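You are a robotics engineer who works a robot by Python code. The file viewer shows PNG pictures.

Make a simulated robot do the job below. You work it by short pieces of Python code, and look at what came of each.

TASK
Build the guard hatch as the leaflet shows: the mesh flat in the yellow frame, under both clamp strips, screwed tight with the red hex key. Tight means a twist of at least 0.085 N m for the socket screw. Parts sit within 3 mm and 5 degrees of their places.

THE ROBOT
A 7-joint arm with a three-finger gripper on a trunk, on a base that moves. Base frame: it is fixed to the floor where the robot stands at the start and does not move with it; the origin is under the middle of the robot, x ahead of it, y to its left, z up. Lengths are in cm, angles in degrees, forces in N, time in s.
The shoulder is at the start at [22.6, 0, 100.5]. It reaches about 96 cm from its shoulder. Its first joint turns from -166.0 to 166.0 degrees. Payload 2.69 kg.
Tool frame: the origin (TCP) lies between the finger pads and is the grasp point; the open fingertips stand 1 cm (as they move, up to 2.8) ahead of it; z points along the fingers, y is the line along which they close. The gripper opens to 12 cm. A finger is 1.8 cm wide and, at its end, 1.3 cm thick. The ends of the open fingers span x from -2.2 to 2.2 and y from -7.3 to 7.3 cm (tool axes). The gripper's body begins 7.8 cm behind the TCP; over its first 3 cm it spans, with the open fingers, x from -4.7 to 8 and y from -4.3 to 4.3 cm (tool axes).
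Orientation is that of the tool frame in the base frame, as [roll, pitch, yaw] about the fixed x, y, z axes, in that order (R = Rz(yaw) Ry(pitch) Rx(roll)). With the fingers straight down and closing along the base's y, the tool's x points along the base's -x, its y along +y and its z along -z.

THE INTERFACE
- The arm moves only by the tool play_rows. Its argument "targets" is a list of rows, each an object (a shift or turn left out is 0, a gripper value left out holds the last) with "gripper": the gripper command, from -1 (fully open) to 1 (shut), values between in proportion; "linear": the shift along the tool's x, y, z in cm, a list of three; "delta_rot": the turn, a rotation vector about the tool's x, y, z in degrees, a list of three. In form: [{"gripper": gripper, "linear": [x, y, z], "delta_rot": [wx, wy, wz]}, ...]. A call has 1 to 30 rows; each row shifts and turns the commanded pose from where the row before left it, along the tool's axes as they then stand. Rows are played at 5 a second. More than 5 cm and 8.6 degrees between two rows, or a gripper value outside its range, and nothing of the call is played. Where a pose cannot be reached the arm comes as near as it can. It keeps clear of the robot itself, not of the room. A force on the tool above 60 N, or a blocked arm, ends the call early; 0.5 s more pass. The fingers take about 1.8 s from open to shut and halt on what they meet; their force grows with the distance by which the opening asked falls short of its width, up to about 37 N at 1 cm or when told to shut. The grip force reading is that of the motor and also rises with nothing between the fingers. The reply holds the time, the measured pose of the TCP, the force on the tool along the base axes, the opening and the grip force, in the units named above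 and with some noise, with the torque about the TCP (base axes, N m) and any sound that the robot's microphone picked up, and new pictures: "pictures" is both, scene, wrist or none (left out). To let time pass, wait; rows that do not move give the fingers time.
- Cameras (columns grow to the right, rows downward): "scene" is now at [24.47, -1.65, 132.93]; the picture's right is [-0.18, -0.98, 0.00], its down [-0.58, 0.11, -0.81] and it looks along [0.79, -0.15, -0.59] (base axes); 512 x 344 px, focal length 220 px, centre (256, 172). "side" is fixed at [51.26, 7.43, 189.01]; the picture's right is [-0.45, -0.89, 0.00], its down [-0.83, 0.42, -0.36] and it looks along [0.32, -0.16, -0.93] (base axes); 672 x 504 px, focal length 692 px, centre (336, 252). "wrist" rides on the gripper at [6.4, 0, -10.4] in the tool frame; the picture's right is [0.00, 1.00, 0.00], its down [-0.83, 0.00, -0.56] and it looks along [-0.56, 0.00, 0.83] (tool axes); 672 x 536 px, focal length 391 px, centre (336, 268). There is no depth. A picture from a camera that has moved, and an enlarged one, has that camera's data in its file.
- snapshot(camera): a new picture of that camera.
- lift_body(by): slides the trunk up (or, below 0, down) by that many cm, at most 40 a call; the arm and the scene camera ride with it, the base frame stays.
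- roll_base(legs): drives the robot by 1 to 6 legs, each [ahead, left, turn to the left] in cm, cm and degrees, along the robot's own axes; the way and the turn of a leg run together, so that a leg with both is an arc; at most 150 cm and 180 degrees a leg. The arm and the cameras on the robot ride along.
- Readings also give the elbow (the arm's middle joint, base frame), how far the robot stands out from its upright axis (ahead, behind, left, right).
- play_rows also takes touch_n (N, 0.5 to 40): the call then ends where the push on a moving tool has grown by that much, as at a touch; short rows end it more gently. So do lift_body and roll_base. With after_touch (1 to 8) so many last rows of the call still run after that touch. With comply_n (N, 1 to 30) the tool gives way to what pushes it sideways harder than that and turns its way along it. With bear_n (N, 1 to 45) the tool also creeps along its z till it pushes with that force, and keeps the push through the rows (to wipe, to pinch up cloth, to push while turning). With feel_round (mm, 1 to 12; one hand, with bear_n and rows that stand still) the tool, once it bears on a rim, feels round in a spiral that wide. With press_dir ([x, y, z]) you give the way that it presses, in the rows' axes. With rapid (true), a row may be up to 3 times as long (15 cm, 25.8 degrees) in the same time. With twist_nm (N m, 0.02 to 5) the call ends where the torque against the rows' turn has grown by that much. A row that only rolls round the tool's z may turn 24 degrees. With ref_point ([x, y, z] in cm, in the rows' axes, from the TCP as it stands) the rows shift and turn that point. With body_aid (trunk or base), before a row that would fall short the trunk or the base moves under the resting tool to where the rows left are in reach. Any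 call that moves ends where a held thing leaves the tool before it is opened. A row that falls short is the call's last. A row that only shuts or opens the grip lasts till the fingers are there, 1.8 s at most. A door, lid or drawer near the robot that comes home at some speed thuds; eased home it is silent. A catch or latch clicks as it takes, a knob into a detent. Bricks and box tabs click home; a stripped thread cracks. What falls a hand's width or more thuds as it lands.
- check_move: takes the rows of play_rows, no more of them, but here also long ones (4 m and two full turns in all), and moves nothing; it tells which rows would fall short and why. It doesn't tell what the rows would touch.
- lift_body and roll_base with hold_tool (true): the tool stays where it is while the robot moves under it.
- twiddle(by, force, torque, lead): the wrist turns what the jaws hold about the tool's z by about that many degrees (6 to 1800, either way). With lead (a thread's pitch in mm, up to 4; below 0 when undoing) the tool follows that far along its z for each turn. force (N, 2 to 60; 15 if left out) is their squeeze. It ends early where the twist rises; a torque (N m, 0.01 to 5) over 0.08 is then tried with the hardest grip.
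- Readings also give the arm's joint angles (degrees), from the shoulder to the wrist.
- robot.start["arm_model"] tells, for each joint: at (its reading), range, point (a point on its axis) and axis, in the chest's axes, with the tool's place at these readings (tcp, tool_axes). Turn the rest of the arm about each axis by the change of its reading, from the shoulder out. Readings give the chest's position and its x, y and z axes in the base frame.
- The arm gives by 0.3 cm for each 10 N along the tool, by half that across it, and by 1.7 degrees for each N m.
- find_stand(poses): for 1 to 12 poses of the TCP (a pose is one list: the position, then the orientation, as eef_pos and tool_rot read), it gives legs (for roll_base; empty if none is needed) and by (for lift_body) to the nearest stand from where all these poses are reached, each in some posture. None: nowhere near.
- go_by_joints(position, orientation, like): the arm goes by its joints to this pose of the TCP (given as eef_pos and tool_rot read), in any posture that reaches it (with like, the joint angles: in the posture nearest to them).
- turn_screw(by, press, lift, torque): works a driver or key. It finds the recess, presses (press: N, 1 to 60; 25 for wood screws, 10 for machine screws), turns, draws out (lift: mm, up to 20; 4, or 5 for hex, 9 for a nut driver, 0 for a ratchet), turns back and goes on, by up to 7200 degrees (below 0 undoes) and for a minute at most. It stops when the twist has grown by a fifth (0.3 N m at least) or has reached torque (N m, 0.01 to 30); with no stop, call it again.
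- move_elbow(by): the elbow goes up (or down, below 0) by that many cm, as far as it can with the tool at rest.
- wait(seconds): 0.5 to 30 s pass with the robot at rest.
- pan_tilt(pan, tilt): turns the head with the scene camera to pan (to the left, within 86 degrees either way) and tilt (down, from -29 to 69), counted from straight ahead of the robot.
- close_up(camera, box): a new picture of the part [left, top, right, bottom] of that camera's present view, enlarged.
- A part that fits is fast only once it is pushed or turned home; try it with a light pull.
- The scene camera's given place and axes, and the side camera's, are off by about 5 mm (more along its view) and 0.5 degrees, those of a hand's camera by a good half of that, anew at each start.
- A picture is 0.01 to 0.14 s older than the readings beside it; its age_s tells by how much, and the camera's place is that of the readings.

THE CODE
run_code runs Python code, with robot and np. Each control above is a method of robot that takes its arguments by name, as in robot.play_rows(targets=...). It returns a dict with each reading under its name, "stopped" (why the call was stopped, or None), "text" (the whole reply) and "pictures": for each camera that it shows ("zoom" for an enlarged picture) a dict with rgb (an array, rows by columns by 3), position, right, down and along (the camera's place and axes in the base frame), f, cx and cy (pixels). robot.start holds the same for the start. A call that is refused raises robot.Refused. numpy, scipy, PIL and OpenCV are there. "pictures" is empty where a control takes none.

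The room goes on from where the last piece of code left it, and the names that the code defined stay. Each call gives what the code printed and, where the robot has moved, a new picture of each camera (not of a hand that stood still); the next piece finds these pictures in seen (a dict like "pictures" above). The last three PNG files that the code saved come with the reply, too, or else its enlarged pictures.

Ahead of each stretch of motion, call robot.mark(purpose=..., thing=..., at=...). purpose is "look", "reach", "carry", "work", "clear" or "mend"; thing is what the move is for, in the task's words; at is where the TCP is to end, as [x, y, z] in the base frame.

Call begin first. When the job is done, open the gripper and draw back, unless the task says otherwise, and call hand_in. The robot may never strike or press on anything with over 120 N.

Request:
begin()

```text
The code runs in /workdir/runs/start0.
time_s: 0.0
eef_pos: [45.69, -36.31, 107.7]
tool_rot: [-180.0, 0.0, 179.9]
ft_force: [0.2, 0.0, 0.1]
wrist_torque: [0.0, 0.04, -0.01]
gripper_width: 11.97
gripper_force: 0.1
joint angles: [0.2, 117.9, 65.9, 97.3, 57.6, 107.4, 71.3]
elbow: [53.46, -3.54, 118.37]
trunk travel left (down, up): [-58.2, 3.2]
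robot x, y, heading: [0.14, -0.26, -0.1]
stands out: [61.0, 30.6, 30.6, 44.5]
chest position: [12.59, 0.08, 100.5]
chest axes: [[1.0, 0.0, 0.0], [0.0, 1.0, 0.0], [0.0, 0.0, 1.0]]
head pan, tilt: [-10.6, 36.4]
at 0 s; pictures: scene, wrist, side
```

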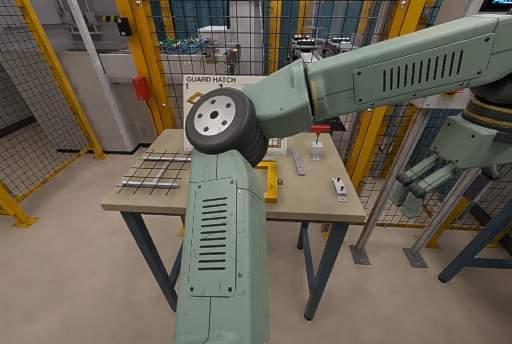

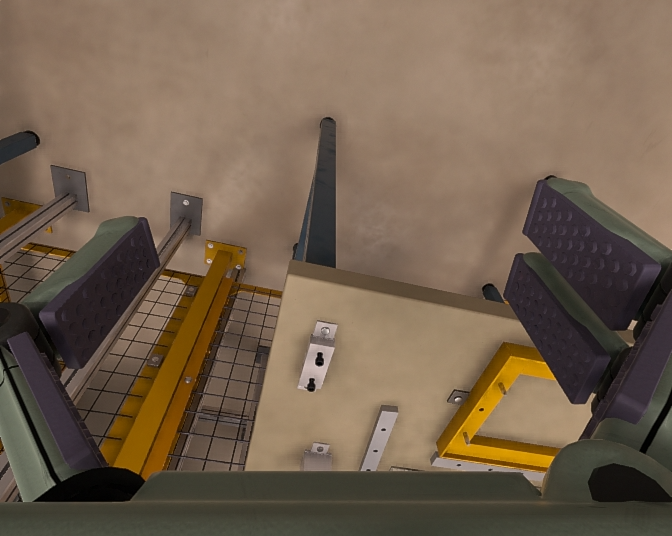

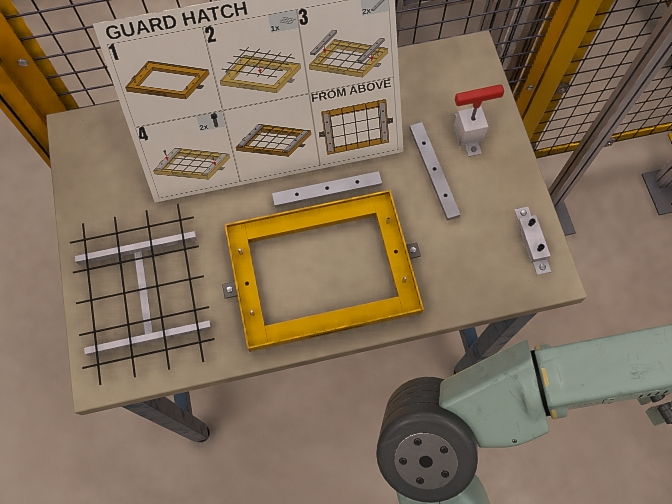

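```python
from PIL import Image
import json
print(robot.start.keys())
print(robot.start['arm_model'])
def save(p,name):
    Image.fromarray(np.asarray(p['rgb']).astype(np.uint8)).save(name)
def cu(cam,box,name=None):
    r=robot.close_up(camera=cam,box=box)
    p=r['pictures']['zoom']
    if name: save(p,name)
    return p
p=cu('side',[90,0,260,130],'a.png')
print({k:v for k,v in p.items() if k!='rgb'},p['rgb'].shape)
p=cu('side',[250,0,420,130],'b.png')
p=cu('side',[120,80,410,210],'c.png')
```

```text
dict_keys(['stopped', 'text', 'time_s', 'eef_pos', 'tool_rot', 'ft_force', 'wrist_torque', 'gripper_width', 'gripper_force', 'joint angles', 'elbow', 'trunk travel left (down, up)', 'robot x, y, heading', 'stands out', 'chest position', 'chest axes', 'head pan, tilt', 'pictures', 'arm_model'])
{'at': [0.24, 117.93, 65.87, 97.29, 57.64, 107.39, 71.31], 'range': [[-164.0, 164.0], [-66.0, 124.0], [-147.0, 147.0], [2.0, 147.0], [-164.0, 164.0], [-115.0, 115.0], [-172.0, 172.0]], 'point': [[10.0, 0.0, 10.0], [10.0, 0.0, 0.0], [19.54, -0.04, 5.06], [41.12, -3.35, 18.14], [40.6, -14.19, 23.38], [33.11, -36.32, 30.7], [33.11, -36.31, 23.7]], 'axis': [[0.0, 0.0, -1.0], [-0.0042, -1.0, 0.0], [0.8835, -0.0037, 0.4684], [0.4257, -0.4106, -0.8063], [-0.3059, -0.904, 0.2989], [0.9472, -0.3206, -0.0004], [-0.0004, 0.0001, -1.0]], 'slides': [False, False, False, False, False, False, False], 'tcp': [33.1, -36.31, 7.16], 'tool_axes': [[-1.0, 0.0001, 0.0004], [0.0001, 1.0, 0.0001], [-0.0004, 0.0001, -1.0]]}
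{'position': array([ 51.26,   7.43, 189.01]), 'right': array([-0.4495, -0.8933,  0.    ]), 'down': array([-0.835 ,  0.4202, -0.3552]), 'along': array([ 0.3173, -0.1597, -0.9348]), 'f': 2684.2, 'cx': 960.2, 'cy': 977.0, 'age_s': 0.083} (504, 672, 3)
at 0 s; pictures: a.png, b.png, c.png
```

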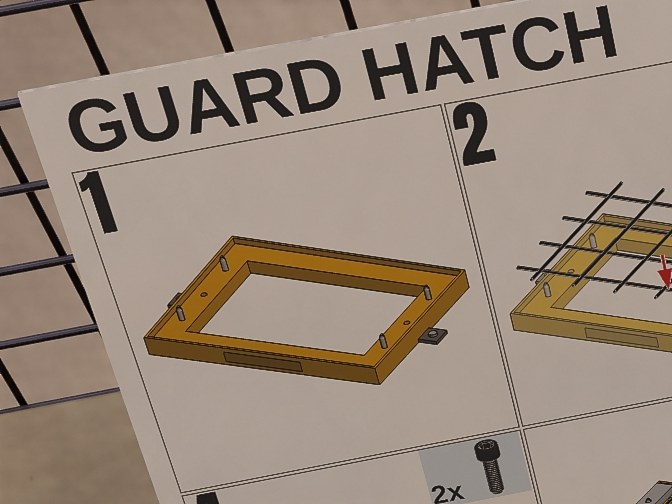

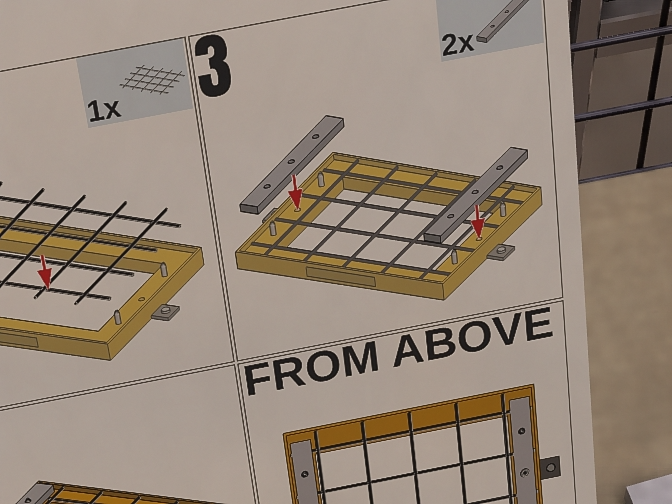

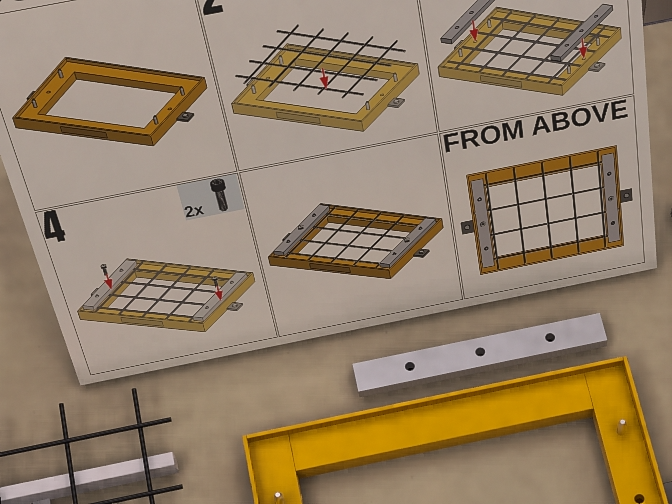

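```python
p=cu('side',[300,85,412,169],'a.png')
p=cu('side',[205,25,317,109],'b.png')
p=cu('side',[140,110,252,194],'c.png')
```

```text
at 0 s; pictures: a.png, b.png, c.png
```

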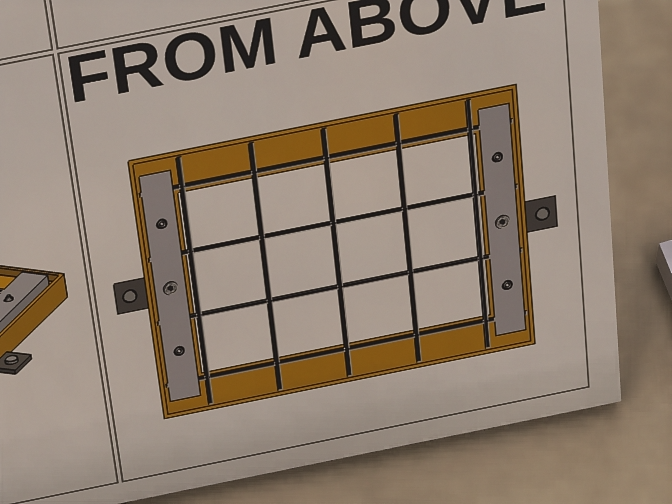

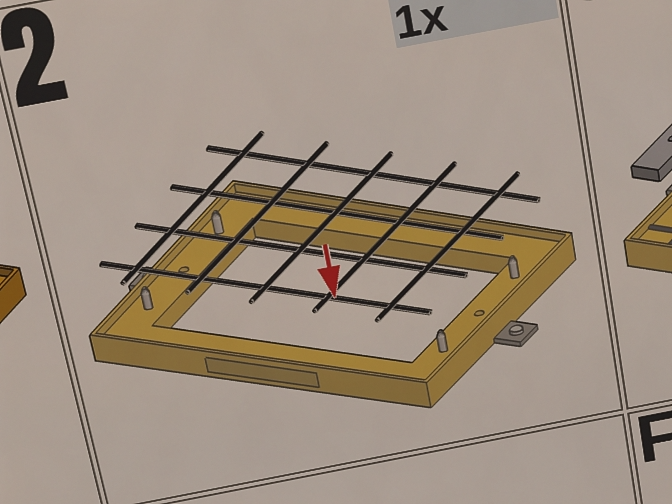

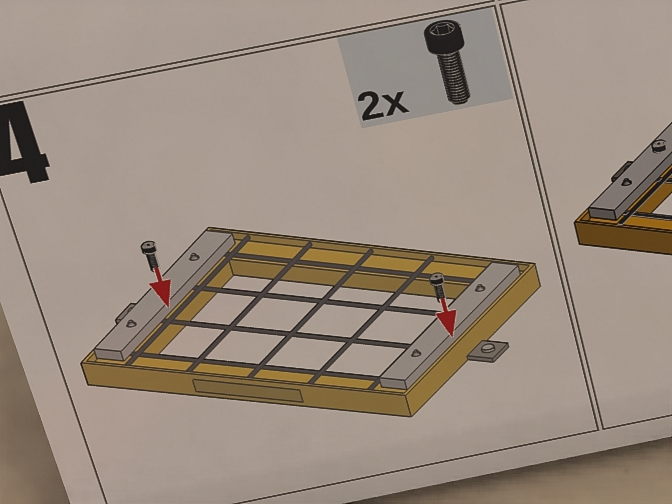

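```python
pm=cu('side',[20,195,280,390],'a.png')
pf=cu('side',[200,175,440,355],'b.png')
pt=cu('side',[380,70,660,280],'c.png')
```

```text
at 0 s; pictures: a.png, b.png, c.png
```

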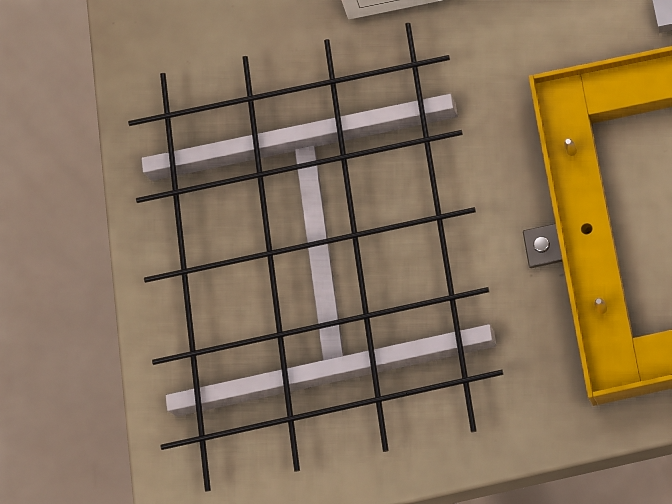

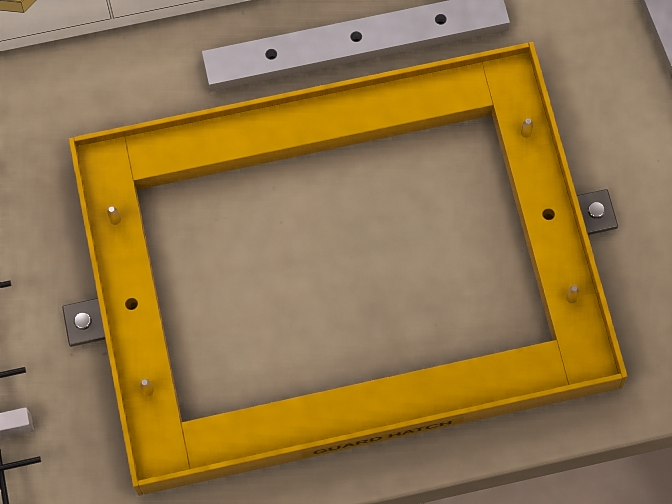

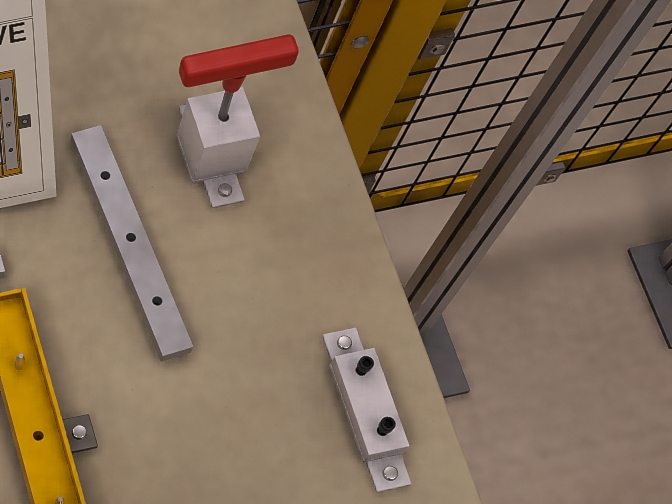

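```python
ps1=cu('scene',[260,110,380,215],'a.png')
ps2=cu('scene',[95,125,215,215],'b.png')
pw1=cu('wrist',[270,250,570,475],'c.png')
for p in (ps1,ps2,pw1): print({k:v for k,v in p.items() if k!='rgb'},p['rgb'].shape)
for c in ('scene','side','wrist'):
    print({k:v for k,v in robot.start['pictures'][c].items() if k!='rgb'})
```

```text
{'position': array([ 24.47,  -1.65, 132.93]), 'right': array([-0.1834, -0.983 ,  0.    ]), 'down': array([-0.5829,  0.1087, -0.8052]), 'along': array([ 0.7916, -0.1477, -0.593 ]), 'f': 720.6, 'cx': 46.3, 'cy': 203.1, 'age_s': 0.037} (344, 512, 3)
{'position': array([ 24.47,  -1.65, 132.93]), 'right': array([-0.1834, -0.983 ,  0.    ]), 'down': array([-0.5829,  0.1087, -0.8052]), 'along': array([ 0.7916, -0.1477, -0.593 ]), 'f': 840.7, 'cx': 642.0, 'cy': 179.6, 'age_s': 0.037} (344, 512, 3)
{'position': array([ 39.15, -36.21, 117.93]), 'right': array([-3.4e-03,  1.0e+00, -8.0e-04]), 'down': array([0.8315, 0.0034, 0.5554]), 'along': array([ 0.5554,  0.0012, -0.8315]), 'f': 876.0, 'cx': 147.8, 'cy': 56.3, 'age_s': 0.026} (536, 672, 3)
{'position': array([ 24.47,  -1.65, 132.93]), 'right': array([-0.1834, -0.983 ,  0.    ]), 'down': array([-0.5829,  0.1087, -0.8052]), 'along': array([ 0.7916, -0.1477, -0.593 ]), 'f': 219.9, 'cx': 256.0, 'cy': 172.0, 'age_s': 0.037}
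{'position': array([ 51.26,   7.43, 189.01]), 'right': array([-0.4495, -0.8933,  0.    ]), 'down': array([-0.835 ,  0.4202, -0.3552]), 'along': array([ 0.3173, -0.1597, -0.9348]), 'f': 692.4, 'cx': 336.0, 'cy': 252.0, 'age_s': 0.083}
{'position': array([ 39.15, -36.21, 117.93]), 'right': array([-3.4e-03,  1.0e+00, -8.0e-04]), 'down': array([0.8315, 0.0034, 0.5554]), 'along': array([ 0.5554,  0.0012, -0.8315]), 'f': 391.1, 'cx': 336.0, 'cy': 268.0, 'age_s': 0.026}
at 0 s; pictures: a.png, b.png, c.png
```

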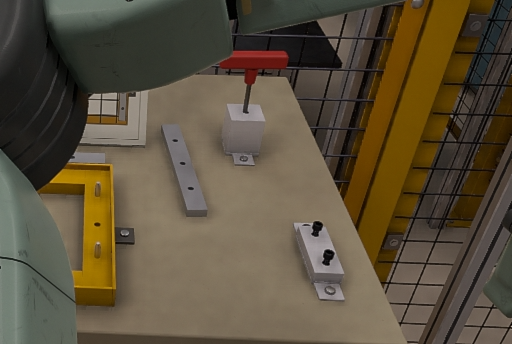

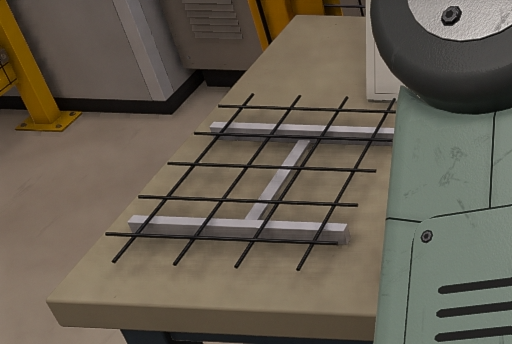

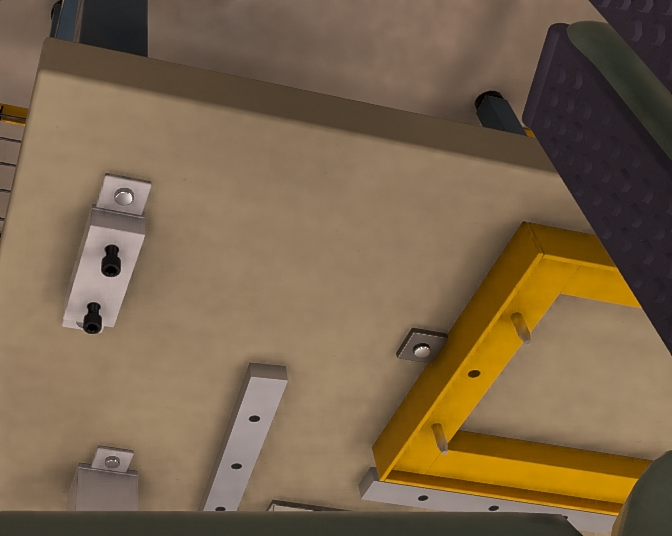

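```python
import cv2
from scipy.spatial.transform import Rotation as Rot
from scipy.optimize import least_squares
np.set_printoptions(precision=3,suppress=True,linewidth=150)
def ray(p,u,v):
    d=np.array(p['along'])+np.array(p['right'])*(u-p['cx'])/p['f']+np.array(p['down'])*(v-p['cy'])/p['f']
    return np.array(p['position'],float),d/np.linalg.norm(d)
def proj(p,X):
    d=np.array(X,float)-np.array(p['position'])
    z=d@np.array(p['along'])
    return np.stack([p['cx']+p['f']*(d@np.array(p['right']))/z,p['cy']+p['f']*(d@np.array(p['down']))/z],-1)
def onz(p,u,v,z):
    o,d=ray(p,u,v); return o+d*(z-o[2])/d[2]
def tri(obs):
    A=np.zeros((3,3));b=np.zeros(3)
    for p,u,v in obs:
        o,d=ray(p,u,v);M=np.eye(3)-np.outer(d,d);A+=M;b+=M@o
    X=np.linalg.solve(A,b)
    res=[]
    for p,u,v in obs:
        o,d=ray(p,u,v);res.append(np.linalg.norm(np.cross(X-o,d)))
    return X,np.array(res)
print('holder near bolt',tri([(pt,390.5,473),(ps1,329.5,290),(pw1,124,197)]))
print('key bolt',tri([(pt,225,190),(ps1,243.5,158),(pw1,112,462)]))
print('frame R bolt',tri([(pt,79.5,431.5),(ps1,124.5,233),(pw1,421.5,351)]))
print('frame R hole',tri([(pt,38,435.5),(ps1,97,224.5),(pw1,474,374)]))
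print('strip h1',tri([(pt,157,300.5),(ps1,191,188),(pw1,254,419)]))
print('strip h2',tri([(pt,131,237),(ps1,182.5,163),(pw1,236,466)]))
print('strip h3',tri([(pt,105,175),(ps1,175,140),(pw1,220,509)]))
print('screw near',tri([(pt,387.5,425),(ps1,329,253),(pw1,111,270)]))
print('screw far',tri([(pt,366,363),(ps1,318,224),(pw1,93,327)]))
print('mesh end',tri([(pm,208,490),(ps2,114,262)]))
print('mesh end',tri([(pm,474,431),(ps2,299,269)]))
print('mesh end',tri([(pm,163,74),(ps2,253,94)]))
```

```text
holder near bolt (array([ 69.186, -37.665,  85.673]), array([0.605, 0.286, 0.355]))
key bolt (array([ 92.286, -38.736,  85.717]), array([0.604, 0.187, 0.424]))
frame R bolt (array([ 80.864, -20.772,  85.836]), array([0.592, 0.316, 0.294]))
frame R hole (array([ 81.548, -17.938,  86.844]), array([0.577, 0.314, 0.28 ]))
strip h1 (array([ 86.74 , -30.012,  86.288]), array([0.574, 0.206, 0.378]))
strip h2 (array([ 91.78 , -30.799,  86.275]), array([0.6  , 0.215, 0.397]))
strip h3 (array([ 96.849, -31.578,  86.285]), array([0.6  , 0.19 , 0.425]))
screw near (array([ 71.653, -38.257,  88.151]), array([0.547, 0.265, 0.336]))
screw far (array([ 75.972, -39.329,  88.165]), array([0.584, 0.217, 0.404]))
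mesh end (array([82.586, 30.673, 87.112]), array([0.464, 0.464]))
mesh end (array([78.999, 15.857, 87.052]), array([0.428, 0.428]))
mesh end (array([108.087,  24.348,  87.353]), array([0.436, 0.436]))
at 0 s; pictures: none, as the robot has not moved
```

```python
S0=robot.start['pictures']['side']
for n,(u,v) in dict(tl=(47,114),tr=(488,31),br=(586,297),bl=(75,411)).items(): print(n,onz(S0,u,v,85.2))
for n,(u,v) in dict(leafL=(155,202),leafR=(403,153)).items(): print(n,onz(S0,u,v,85.2))
zk=cu('side',[425,75,537,159],'a.png')
zs=cu('side',[480,198,592,282],'b.png')
zr=cu('side',[270,145,402,244],'c.png')
```

```text
tl [131.921  22.978  85.2  ]
tr [112.571 -54.485  85.2  ]
br [ 62.177 -41.872  85.2  ]
bl [81.39  35.367 85.2  ]
leafL [107.792  12.394  85.2  ]
leafR [ 97.433 -28.53   85.2  ]
at 0 s; pictures: a.png, b.png, c.png
```

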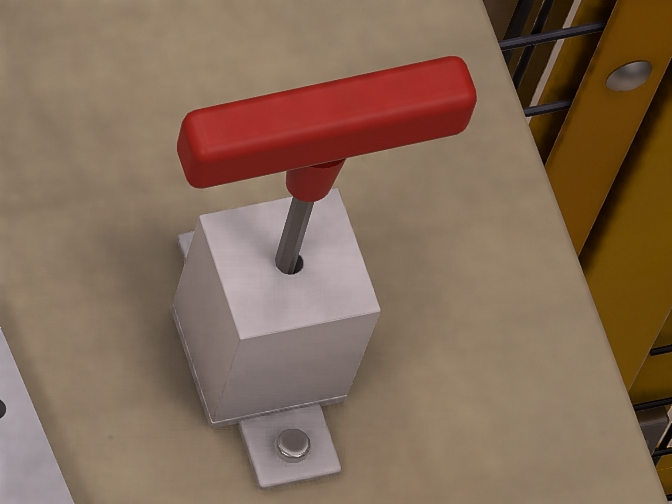

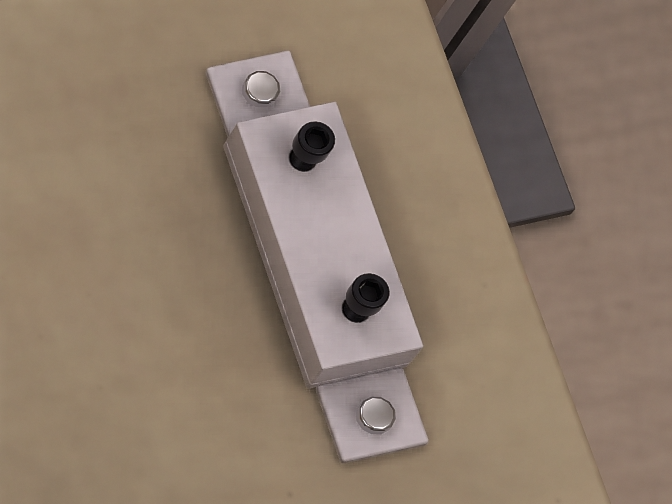

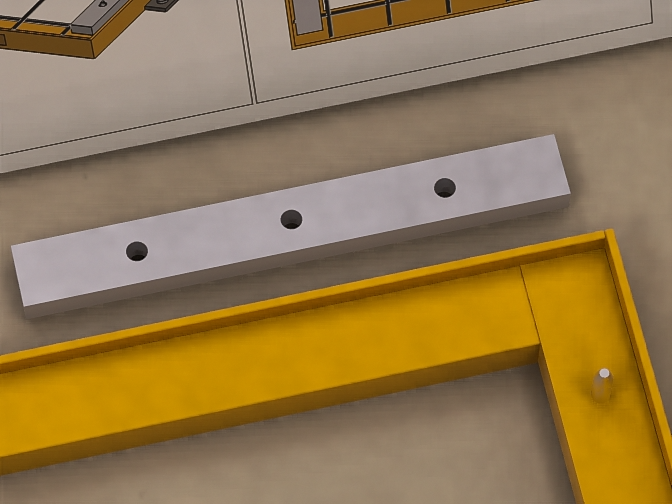

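```python
sk=cu('scene',[280,115,365,172],'a.png')
ss=cu('scene',[268,155,353,212],'b.png')
ws=cu('wrist',[264,312,376,401],'c.png')
```

```text
at 0 s; pictures: a.png, b.png, c.png
```

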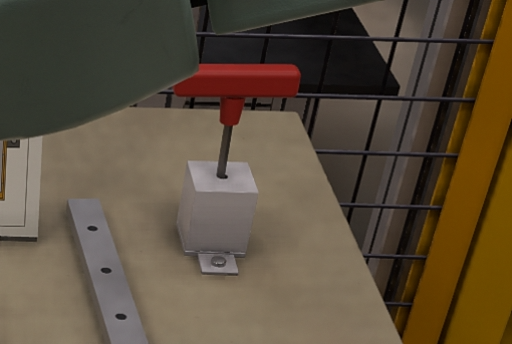

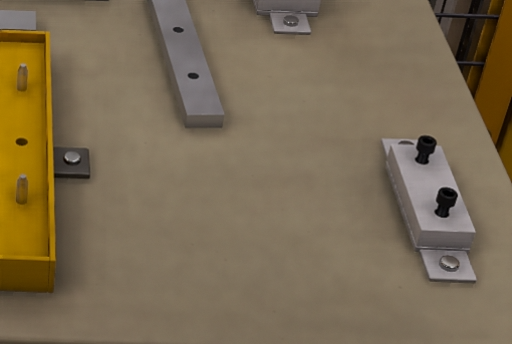

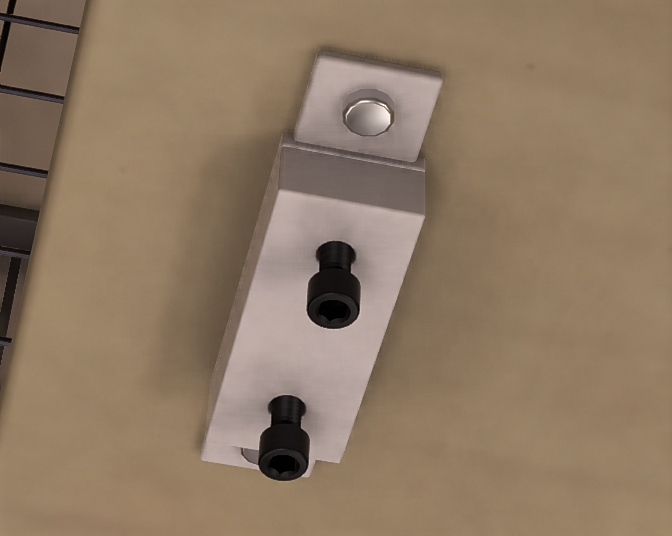

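```python
h1=cu('scene',[385,95,512,225],'a.png')
h2=cu('wrist',[440,165,672,415],'b.png')
h3=cu('wrist',[0,190,260,400],'c.png')
for n,(u,v) in dict(FL=(69,139),FR=(533,43),NR=(627,377),NL=(135,487)).items(): print(n,onz(pf,u,v,87.5))
for n,(u,v) in dict(hL=(131.5,304),hR=(548.5,214)).items(): print(n,onz(pf,u,v,86.85))
for n,(u,v) in dict(pFL=(111.5,209),pNL=(144,382),pFR=(529.5,120.5),pNR=(576,288)).items(): print(n,onz(pf,u,v,88.6))
for n,(u,v) in dict(a=(137,251.5),b=(291.5,219),c=(445,187.5),c1=(11,246),c2=(554,135),c3=(570,193),c4=(24,306)).items(): print(n,onz(zr,u,v,86.2))
print(onz(zr,611,230,87.5))
print('key',tri([(zk,290,265),(sk,222.5,176.5)]))
print('key top r',tri([(zk,468,74),(sk,296,68)]))
```

```text
FL [97.849  3.833 87.5  ]
FR [ 91.311 -22.606  87.5  ]
NR [ 71.333 -17.639  87.5  ]
NL [77.799  8.708 87.5  ]
hL [87.465  4.673 86.85 ]
hR [ 81.772 -18.514  86.85 ]
pFL [92.408  3.446 88.6  ]
pNL [82.522  5.92  88.6  ]
pFR [ 86.699 -19.806  88.6  ]
pNR [ 76.769 -17.348  88.6  ]
a [98.066 -8.949 86.2  ]
b [ 96.868 -13.913  86.2  ]
c [ 95.644 -18.868  86.2  ]
c1 [100.069  -5.405  86.2  ]
c2 [ 95.738 -22.922  86.2  ]
c3 [ 93.645 -22.398  86.2  ]
c4 [97.953 -4.884 86.2  ]
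[ 91.363 -22.572  87.5  ]
key (array([ 95.678, -39.927,  90.002]), array([0.323, 0.323]))
key top r (array([ 95.071, -43.221,  97.722]), array([0.335, 0.335]))
at 0 s; pictures: a.png, b.png, c.png
```

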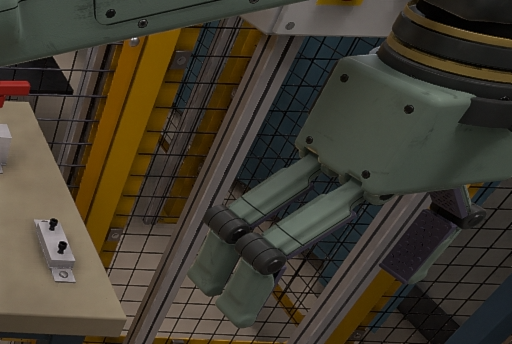

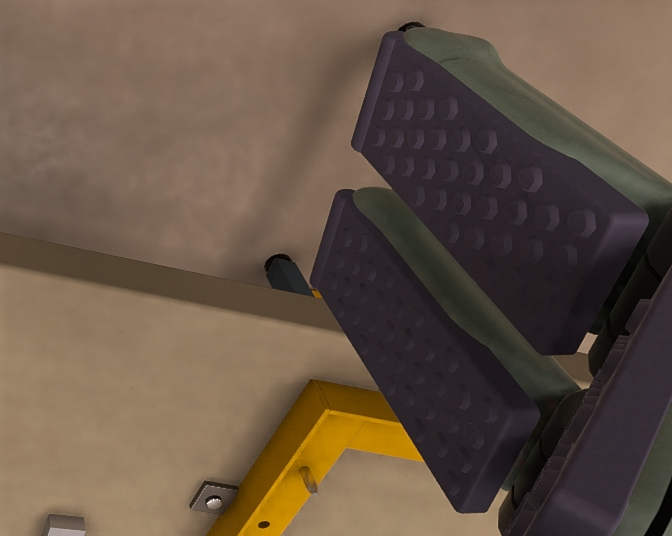

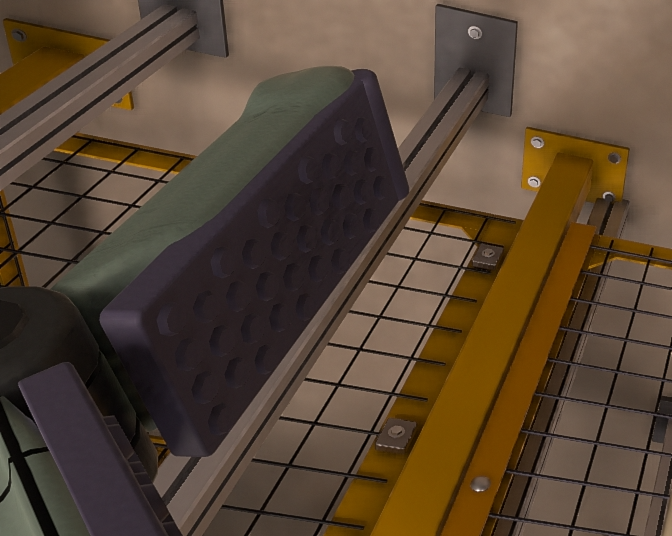

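```python
def RPY(rpy): return Rot.from_euler('xyz',rpy,degrees=True).as_matrix()
def toRPY(R): return Rot.from_matrix(R).as_euler('xyz',degrees=True)
st=robot.start
R0=RPY(st['tool_rot']);P0=np.array(st['eef_pos'])
print(st['tool_rot'],st['eef_pos'],st['joint angles'])
W0=st['pictures']['wrist']
print('cam in tool',R0.T@(W0['position']-P0),R0.T@W0['right'],R0.T@W0['down'],R0.T@W0['along'])
def tool_on(p,R,P,u,v,ax,val):
    o,d=ray(p,u,v);o=R.T@(o-P);d=R.T@d
    return o+d*(val-o[ax])/d[ax]
for uv in [(385,35),(352,147),(337,192),(310,286),(612,215),(543,352),(508,408),(458,511)]: print(uv,tool_on(h2,R0,P0,*uv,1,5.985))
for uv in [(374,73),(408,195),(140,312),(210,455)]: print(uv,tool_on(h3,R0,P0,*uv,1,-5.985))
AM=st['arm_model']
q0=np.array(AM['at']);PT=np.array(AM['point']);AX=np.array(AM['axis']);AX/=np.linalg.norm(AX,axis=1)[:,None]
RNG=np.array(AM['range'])
def fk(q,all=False):
    R=np.eye(3);t=np.zeros(3);pts=[]
    for i in range(7):
        pts.append(R@PT[i]+t)
        Ri=Rot.from_rotvec(AX[i]*np.radians(q[i]-q0[i])).as_matrix()
        t=t+R@(PT[i]-Ri@PT[i]);R=R@Ri
    P=R@np.array(AM['tcp'])+t;RR=R@np.array(AM['tool_axes']).T
    return (P,RR,np.array(pts)) if all else (P,RR)
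print(np.linalg.norm(PT[3]-PT[1]),np.linalg.norm(PT[5]-PT[3]))
print(fk(np.zeros(7),True))
poses=[[93.6,20,88,180,0,166],[84.6,-7,89,180,0,76],[96.8,-13.5,88,180,0,76],[91.8,-30.8,88,180,0,171],[71.7,-38.3,90,180,0,166],[95.7,-39.9,106,180,0,76],[87.4,5,102,180,0,76]]
print(robot.find_stand(poses=poses)['text'])
```

```text
[-180.0, 0.0, 179.9] [45.69, -36.31, 107.7] [0.2, 117.9, 65.9, 97.3, 57.6, 107.4, 71.3]
cam in tool [  6.54    0.089 -10.23 ] [0.005 1.    0.001] [-0.831  0.005 -0.555] [-0.555  0.002  0.832]
(385, 35) [2.345 5.985 0.641]
(352, 147) [0.638 5.985 0.606]
(337, 192) [-0.159  5.985  0.639]
(310, 286) [-1.933  5.985  0.585]
(612, 215) [ 2.467  5.985 -3.988]
(543, 352) [ 0.863  5.985 -4.026]
(508, 408) [ 0.018  5.985 -3.969]
(458, 511) [-1.61   5.985 -4.023]
(374, 73) [ 0.845 -5.985  1.105]
(408, 195) [-0.97  -5.985  1.062]
(140, 312) [ 1.001 -5.985 -3.716]
(210, 455) [-0.724 -5.985 -3.749]
36.17646334289741 36.17920120732352
(array([ 10.009,  -0.005, -95.551]), array([[-1., -0., -0.],
       [-0.,  1., -0.],
       [ 0., -0., -1.]]), array([[ 10.   ,   0.   ,  10.   ],
       [ 10.   ,   0.   ,  -0.   ],
       [ 10.002,   0.   , -10.799],
       [ 13.53 ,  -0.   , -36.004],
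       [ 10.004,  -0.005, -47.528],
       [ 10.002,  -0.003, -72.011],
       [ 10.012,  -0.003, -79.011]]))
legs: [[30.0, -15.0, 0.0]]
by: 0.0
at 0 s; pictures: scene, wrist, side
```

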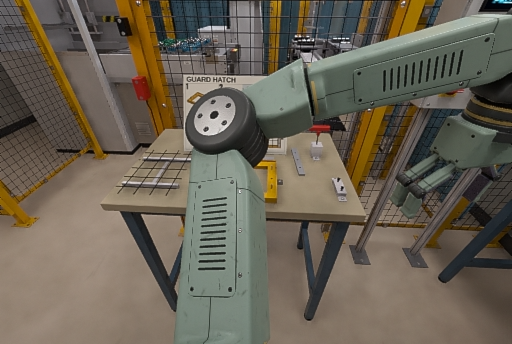

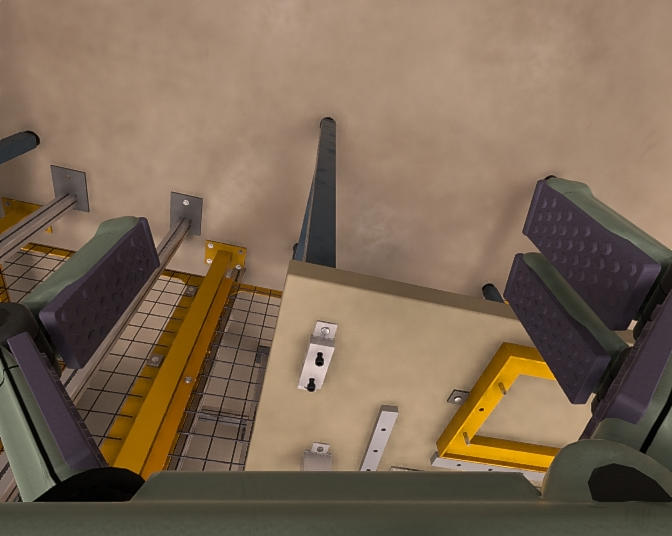

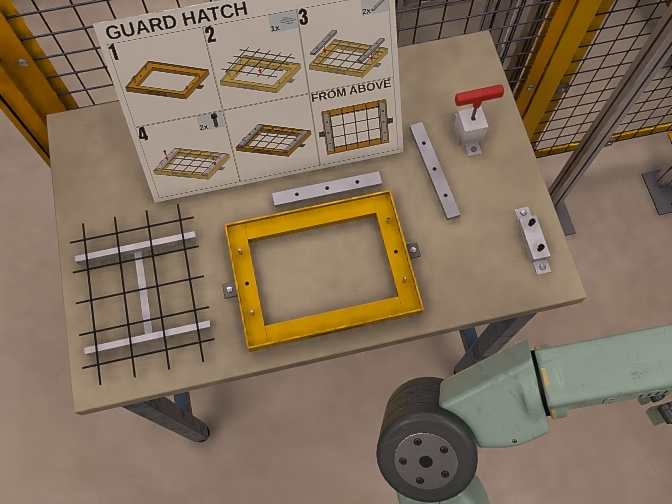

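```python
for i in range(4):
    r=robot.snapshot(camera='wrist')
    p=r['pictures']['wrist']
    print({k:v for k,v in r.items() if k not in('pictures','text')},p['position'],p['right'],p['along'])
print(r['text'])
sl=cu('scene',[170,65,320,165],'a.png')
z1=cu('side',[330,0,442,84],'b.png')
z2=cu('side',[90,230,202,314],'c.png')
```

```text
{'stopped': None, 'taken': ''} [ 39.15 -36.21 117.93] [-0.003  1.    -0.001] [ 0.555  0.001 -0.832]
{'stopped': None, 'taken': ''} [ 39.15 -36.21 117.93] [-0.003  1.    -0.001] [ 0.555  0.001 -0.832]
{'stopped': None, 'taken': ''} [ 39.15 -36.21 117.93] [-0.003  1.    -0.001] [ 0.555  0.001 -0.832]
{'stopped': None, 'taken': ''} [ 39.15 -36.21 117.93] [-0.003  1.    -0.001] [ 0.555  0.001 -0.832]
taken
at 0 s; pictures: a.png, b.png, c.png
```

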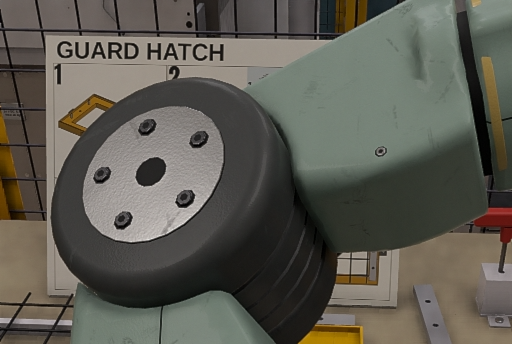

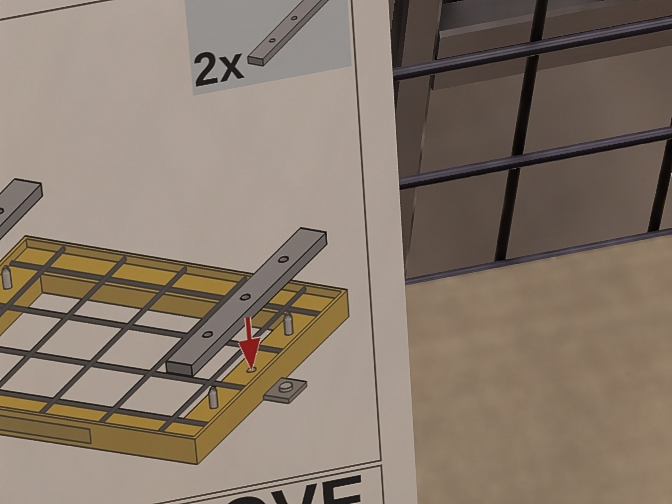

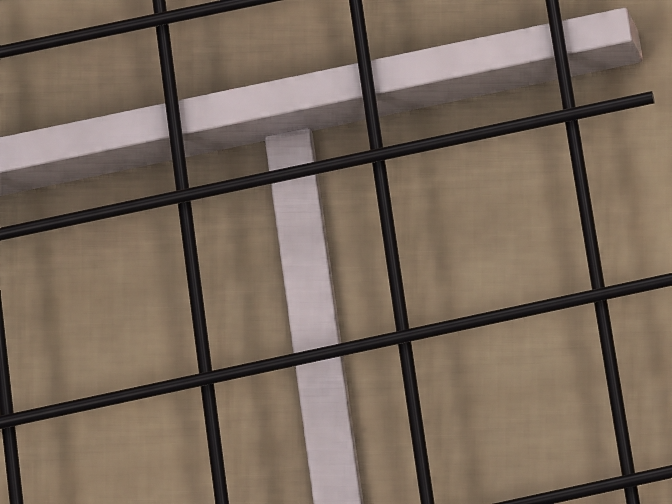

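```python
zl=dict(S0);zl.update(f=2684.2,cx=960.2,cy=977.0)
print('leaflet top left',tri([(zl,19,92),(sl,45,35)]))
LOG=[]
def show(r):
    LOG.append({k:v for k,v in r.items() if k!='pictures'})
    global cur
    if 'eef_pos' in r: cur=r
    print(r['text'])
robot.mark(purpose='reach',thing='mesh',at=[72.7,-36.3,107.7])
r=robot.roll_base(legs=[[27,0,0]]);show(r)
```

```text
leaflet top left (array([121.614,   9.266, 112.216]), array([0.436, 0.436]))
time_s: 2.2
eef_pos: [73.12, -36.01, 107.66]
tool_rot: [180.0, 0.0, -179.8]
ft_force: [0.4, 0.3, 0.3]
wrist_torque: [0.0, 0.0, 0.01]
gripper_width: 11.97
gripper_force: 0.0
joint angles: [0.2, 117.9, 65.9, 97.3, 57.6, 107.4, 71.3]
elbow: [81.05, -2.95, 118.78]
trunk travel left (down, up): [-58.2, 3.2]
robot x, y, heading: [27.11, -0.29, 0.1]
stands out: [61.1, 30.6, 30.6, 44.5]
chest position: [39.72, 0.1, 100.5]
chest axes: [[1.0, 0.0043, -0.0002], [-0.0043, 1.0, 0.0], [0.0002, 0.0, 1.0]]
head pan, tilt: [-10.6, 36.4]
at 2 s; pictures: scene, wrist, side
```

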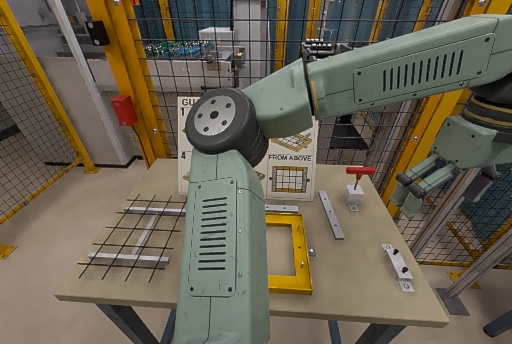

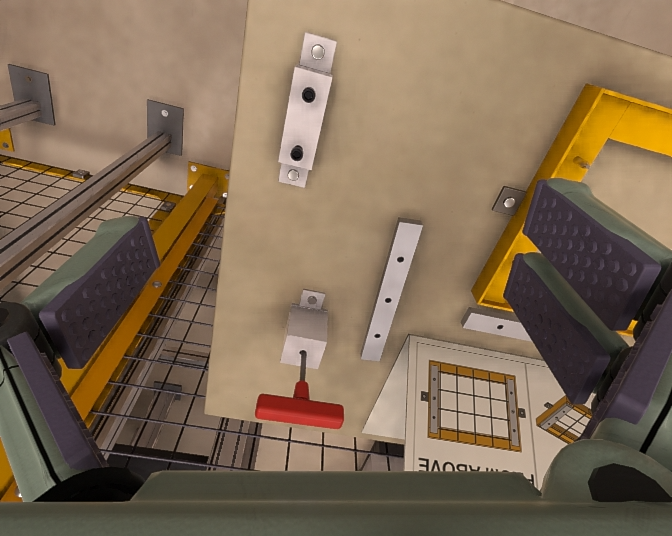

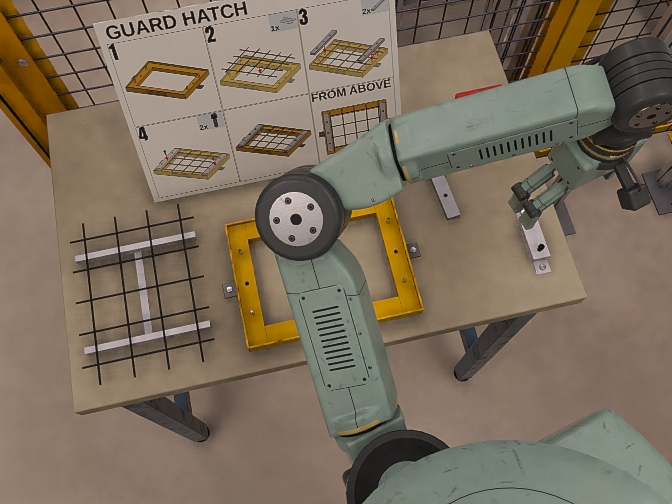

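```python
import time
SZ={'wrist':(672,536),'scene':(512,344),'side':(672,504)}
def mosaic(cam,k=4,region=None):
    W,H=SZ[cam]
    base=robot.snapshot(camera=cam)['pictures'][cam]
    out=cv2.resize(np.asarray(base['rgb']).astype(np.uint8),(W*k,H*k),interpolation=cv2.INTER_CUBIC)
    M={kk:v for kk,v in base.items() if kk!='rgb'}
    M.update(f=base['f']*k,cx=base['cx']*k,cy=base['cy']*k,cam=cam)
    for i in range(k):
        for j in range(k):
            box=[W*i/k,H*j/k,W*(i+1)/k,H*(j+1)/k]
            if region is not None and (box[2]<=region[0] or box[0]>=region[2] or box[3]<=region[1] or box[1]>=region[3]): continue
            p=cu(cam,box)
            e=(p['f']-M['f'],p['cx']+W*i-M['cx'],p['cy']+H*j-M['cy'])
            if max(map(abs,e))>0.5: print('tile off',i,j,e)
            out[H*j:H*(j+1),W*i:W*(i+1)]=p['rgb']
    M['rgb']=out
    return M
t=time.time()
V={}
V['w1']=mosaic('wrist');print(time.time()-t)
V['s1']=mosaic('scene',region=[60,150,450,330]);print(time.time()-t)
print({k:v for k,v in V['w1'].items() if k!='rgb'})
R1=RPY(cur['tool_rot']);P1=np.array(cur['eef_pos']);W1=V['w1']
print('cam in tool',R1.T@(W1['position']-P1),R1.T@W1['right'],R1.T@W1['down'],R1.T@W1['along'])
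Image.fromarray(V['w1']['rgb'][800:1800,950:2250]).save('a.png')
```

```text
11.09911823272705
17.047987699508667
{'position': array([ 66.63, -36.01, 117.94]), 'right': array([-0.008,  1.   ,  0.   ]), 'down': array([0.832, 0.007, 0.555]), 'along': array([ 0.555,  0.005, -0.832]), 'f': 1564.4, 'cx': 1344.0, 'cy': 1072.0, 'age_s': 0.041, 'cam': 'wrist'}
cam in tool [  6.49    0.023 -10.28 ] [ 0.005  1.    -0.   ] [-0.832  0.004 -0.555] [-0.555  0.003  0.832]
at 2 s; pictures: a.png
```

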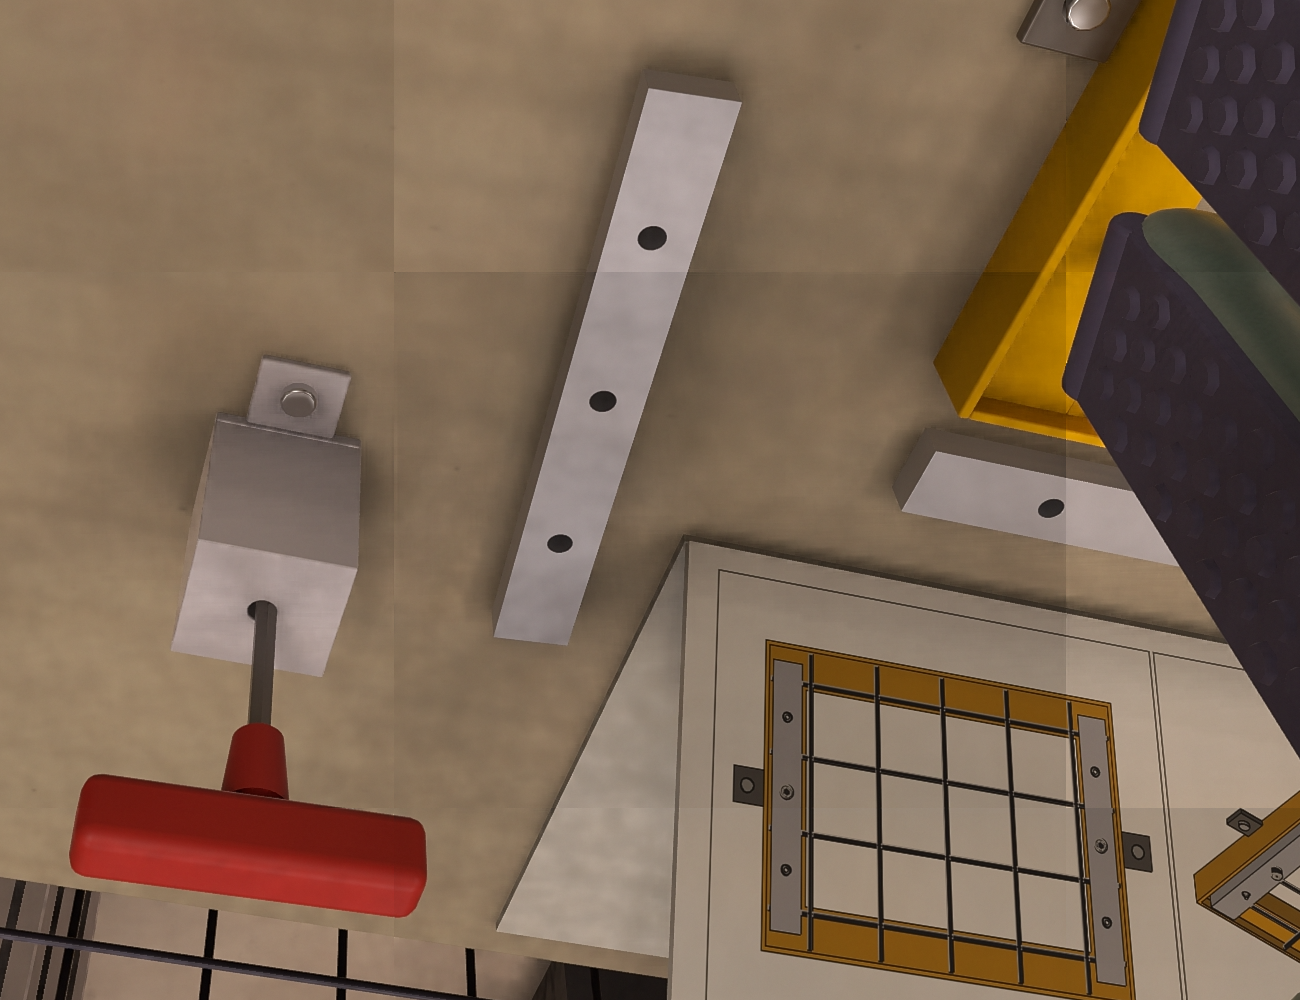

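```python
V['side1']=mosaic('side',k=6,region=[60,190,440,400])
TH=np.radians(-13.9);U=np.array([np.cos(TH),np.sin(TH),0]);Vv=np.array([-np.sin(TH),np.cos(TH),0]);Z=np.array([0,0,1.])
O=np.array([84.4,-6.3,0])
def T(u,v,z): return O+u*U+v*Vv+z*Z
def iT(X): d=np.array(X)-O; return np.array([d@U,d@Vv,d@Z])
def Ry(yaw): return RPY([180,0,yaw])
def pose(): return np.array(cur['eef_pos'],float),RPY(cur['tool_rot'])
def rows_from(P,R,seq,grips=None):
    rows=[]
    for i,(Pn,Rn) in enumerate(seq):
        row={'linear':[float(x) for x in R.T@(Pn-P)],'delta_rot':[float(x) for x in Rot.from_matrix(R.T@Rn).as_rotvec(degrees=True)]}
        if grips is not None and grips[i] is not None: row['gripper']=float(grips[i])
        rows.append(row);P,R=Pn,Rn
    return rows
def path(way,vmax=3.5,wmax=7.0,start=None,smooth=2.0,nmin=2):
    # way: list of (P,R); corner-rounded, eased sequence of poses
    P,R=start if start is not None else pose()
    pts=[P];rv=[];Rs=[R];cost=[0]
    for Pn,Rn in way:
        Pn=np.array(Pn,float)
        a=Rot.from_matrix(Rs[-1].T@Rn).as_rotvec(degrees=True)
        cost.append(cost[-1]+max(np.linalg.norm(Pn-pts[-1])/vmax,np.linalg.norm(a)/wmax,1e-3))
        pts.append(Pn);Rs.append(Rn);rv.append(a)
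    L=cost[-1];n=max(nmin,int(np.ceil(L+1.5)))
    w=np.ones(n)
    if n>=4: w[0]=w[-1]=0.4;w[1]=w[-2]=0.85
    elif n==3: w[0]=w[-1]=0.6
    s=np.cumsum(w)/w.sum()*L
    def at(x):
        x=min(max(x,0),L);i=min(max(np.searchsorted(cost,x)-1,0),len(rv)-1);f=(x-cost[i])/(cost[i+1]-cost[i])
        return pts[i]+f*(pts[i+1]-pts[i]),Rs[i]@Rot.from_rotvec(f*rv[i],degrees=True).as_matrix()
    seq=[]
    for x in s:
        h=min(smooth*0.25,x,L-x)
        seq.append((np.mean([at(x+d)[0] for d in np.linspace(-h,h,7)],0),at(x)[1]))
    return (P,R),seq
def G(w): return float(np.clip(1-w/6.0,-1,1))
def plan(way,grip=None,gat=0,still=0,**kw):
    (P,R),seq=path(way,**kw)
    g=[None]*len(seq)
    if grip is not None: g[min(gat,len(seq)-1)]=grip
    return rows_from(P,R,seq,g)+[{'linear':[0,0,0]}]*still
def play(rows,**kw):
    r=robot.play_rows(targets=rows,**kw)
    global cur
    cur=r;LOG.append({k:v for k,v in r.items() if k!='pictures'})
    skip=('trunk','robot x','stands','chest','head')
    print(' | '.join(l for l in r['text'].split('\n') if not l.startswith(skip)),'| STOP:',r['stopped'])
    return r
rows=plan([(T(-1.5,-10,103.5),Ry(250))],grip=G(7.5))
rows2=plan([(T(2,28,95),Ry(346))],start=(T(-1.5,-10,103.5),Ry(250)))
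print(len(rows),len(rows2))
c=robot.check_move(targets=(rows+rows2)[:30]);print(c['text'])
```

```text
12 16
every row is in reach
at 2 s; pictures: scene, wrist, side, 074_zoom.png, 075_zoom.png, 076_zoom.png
```

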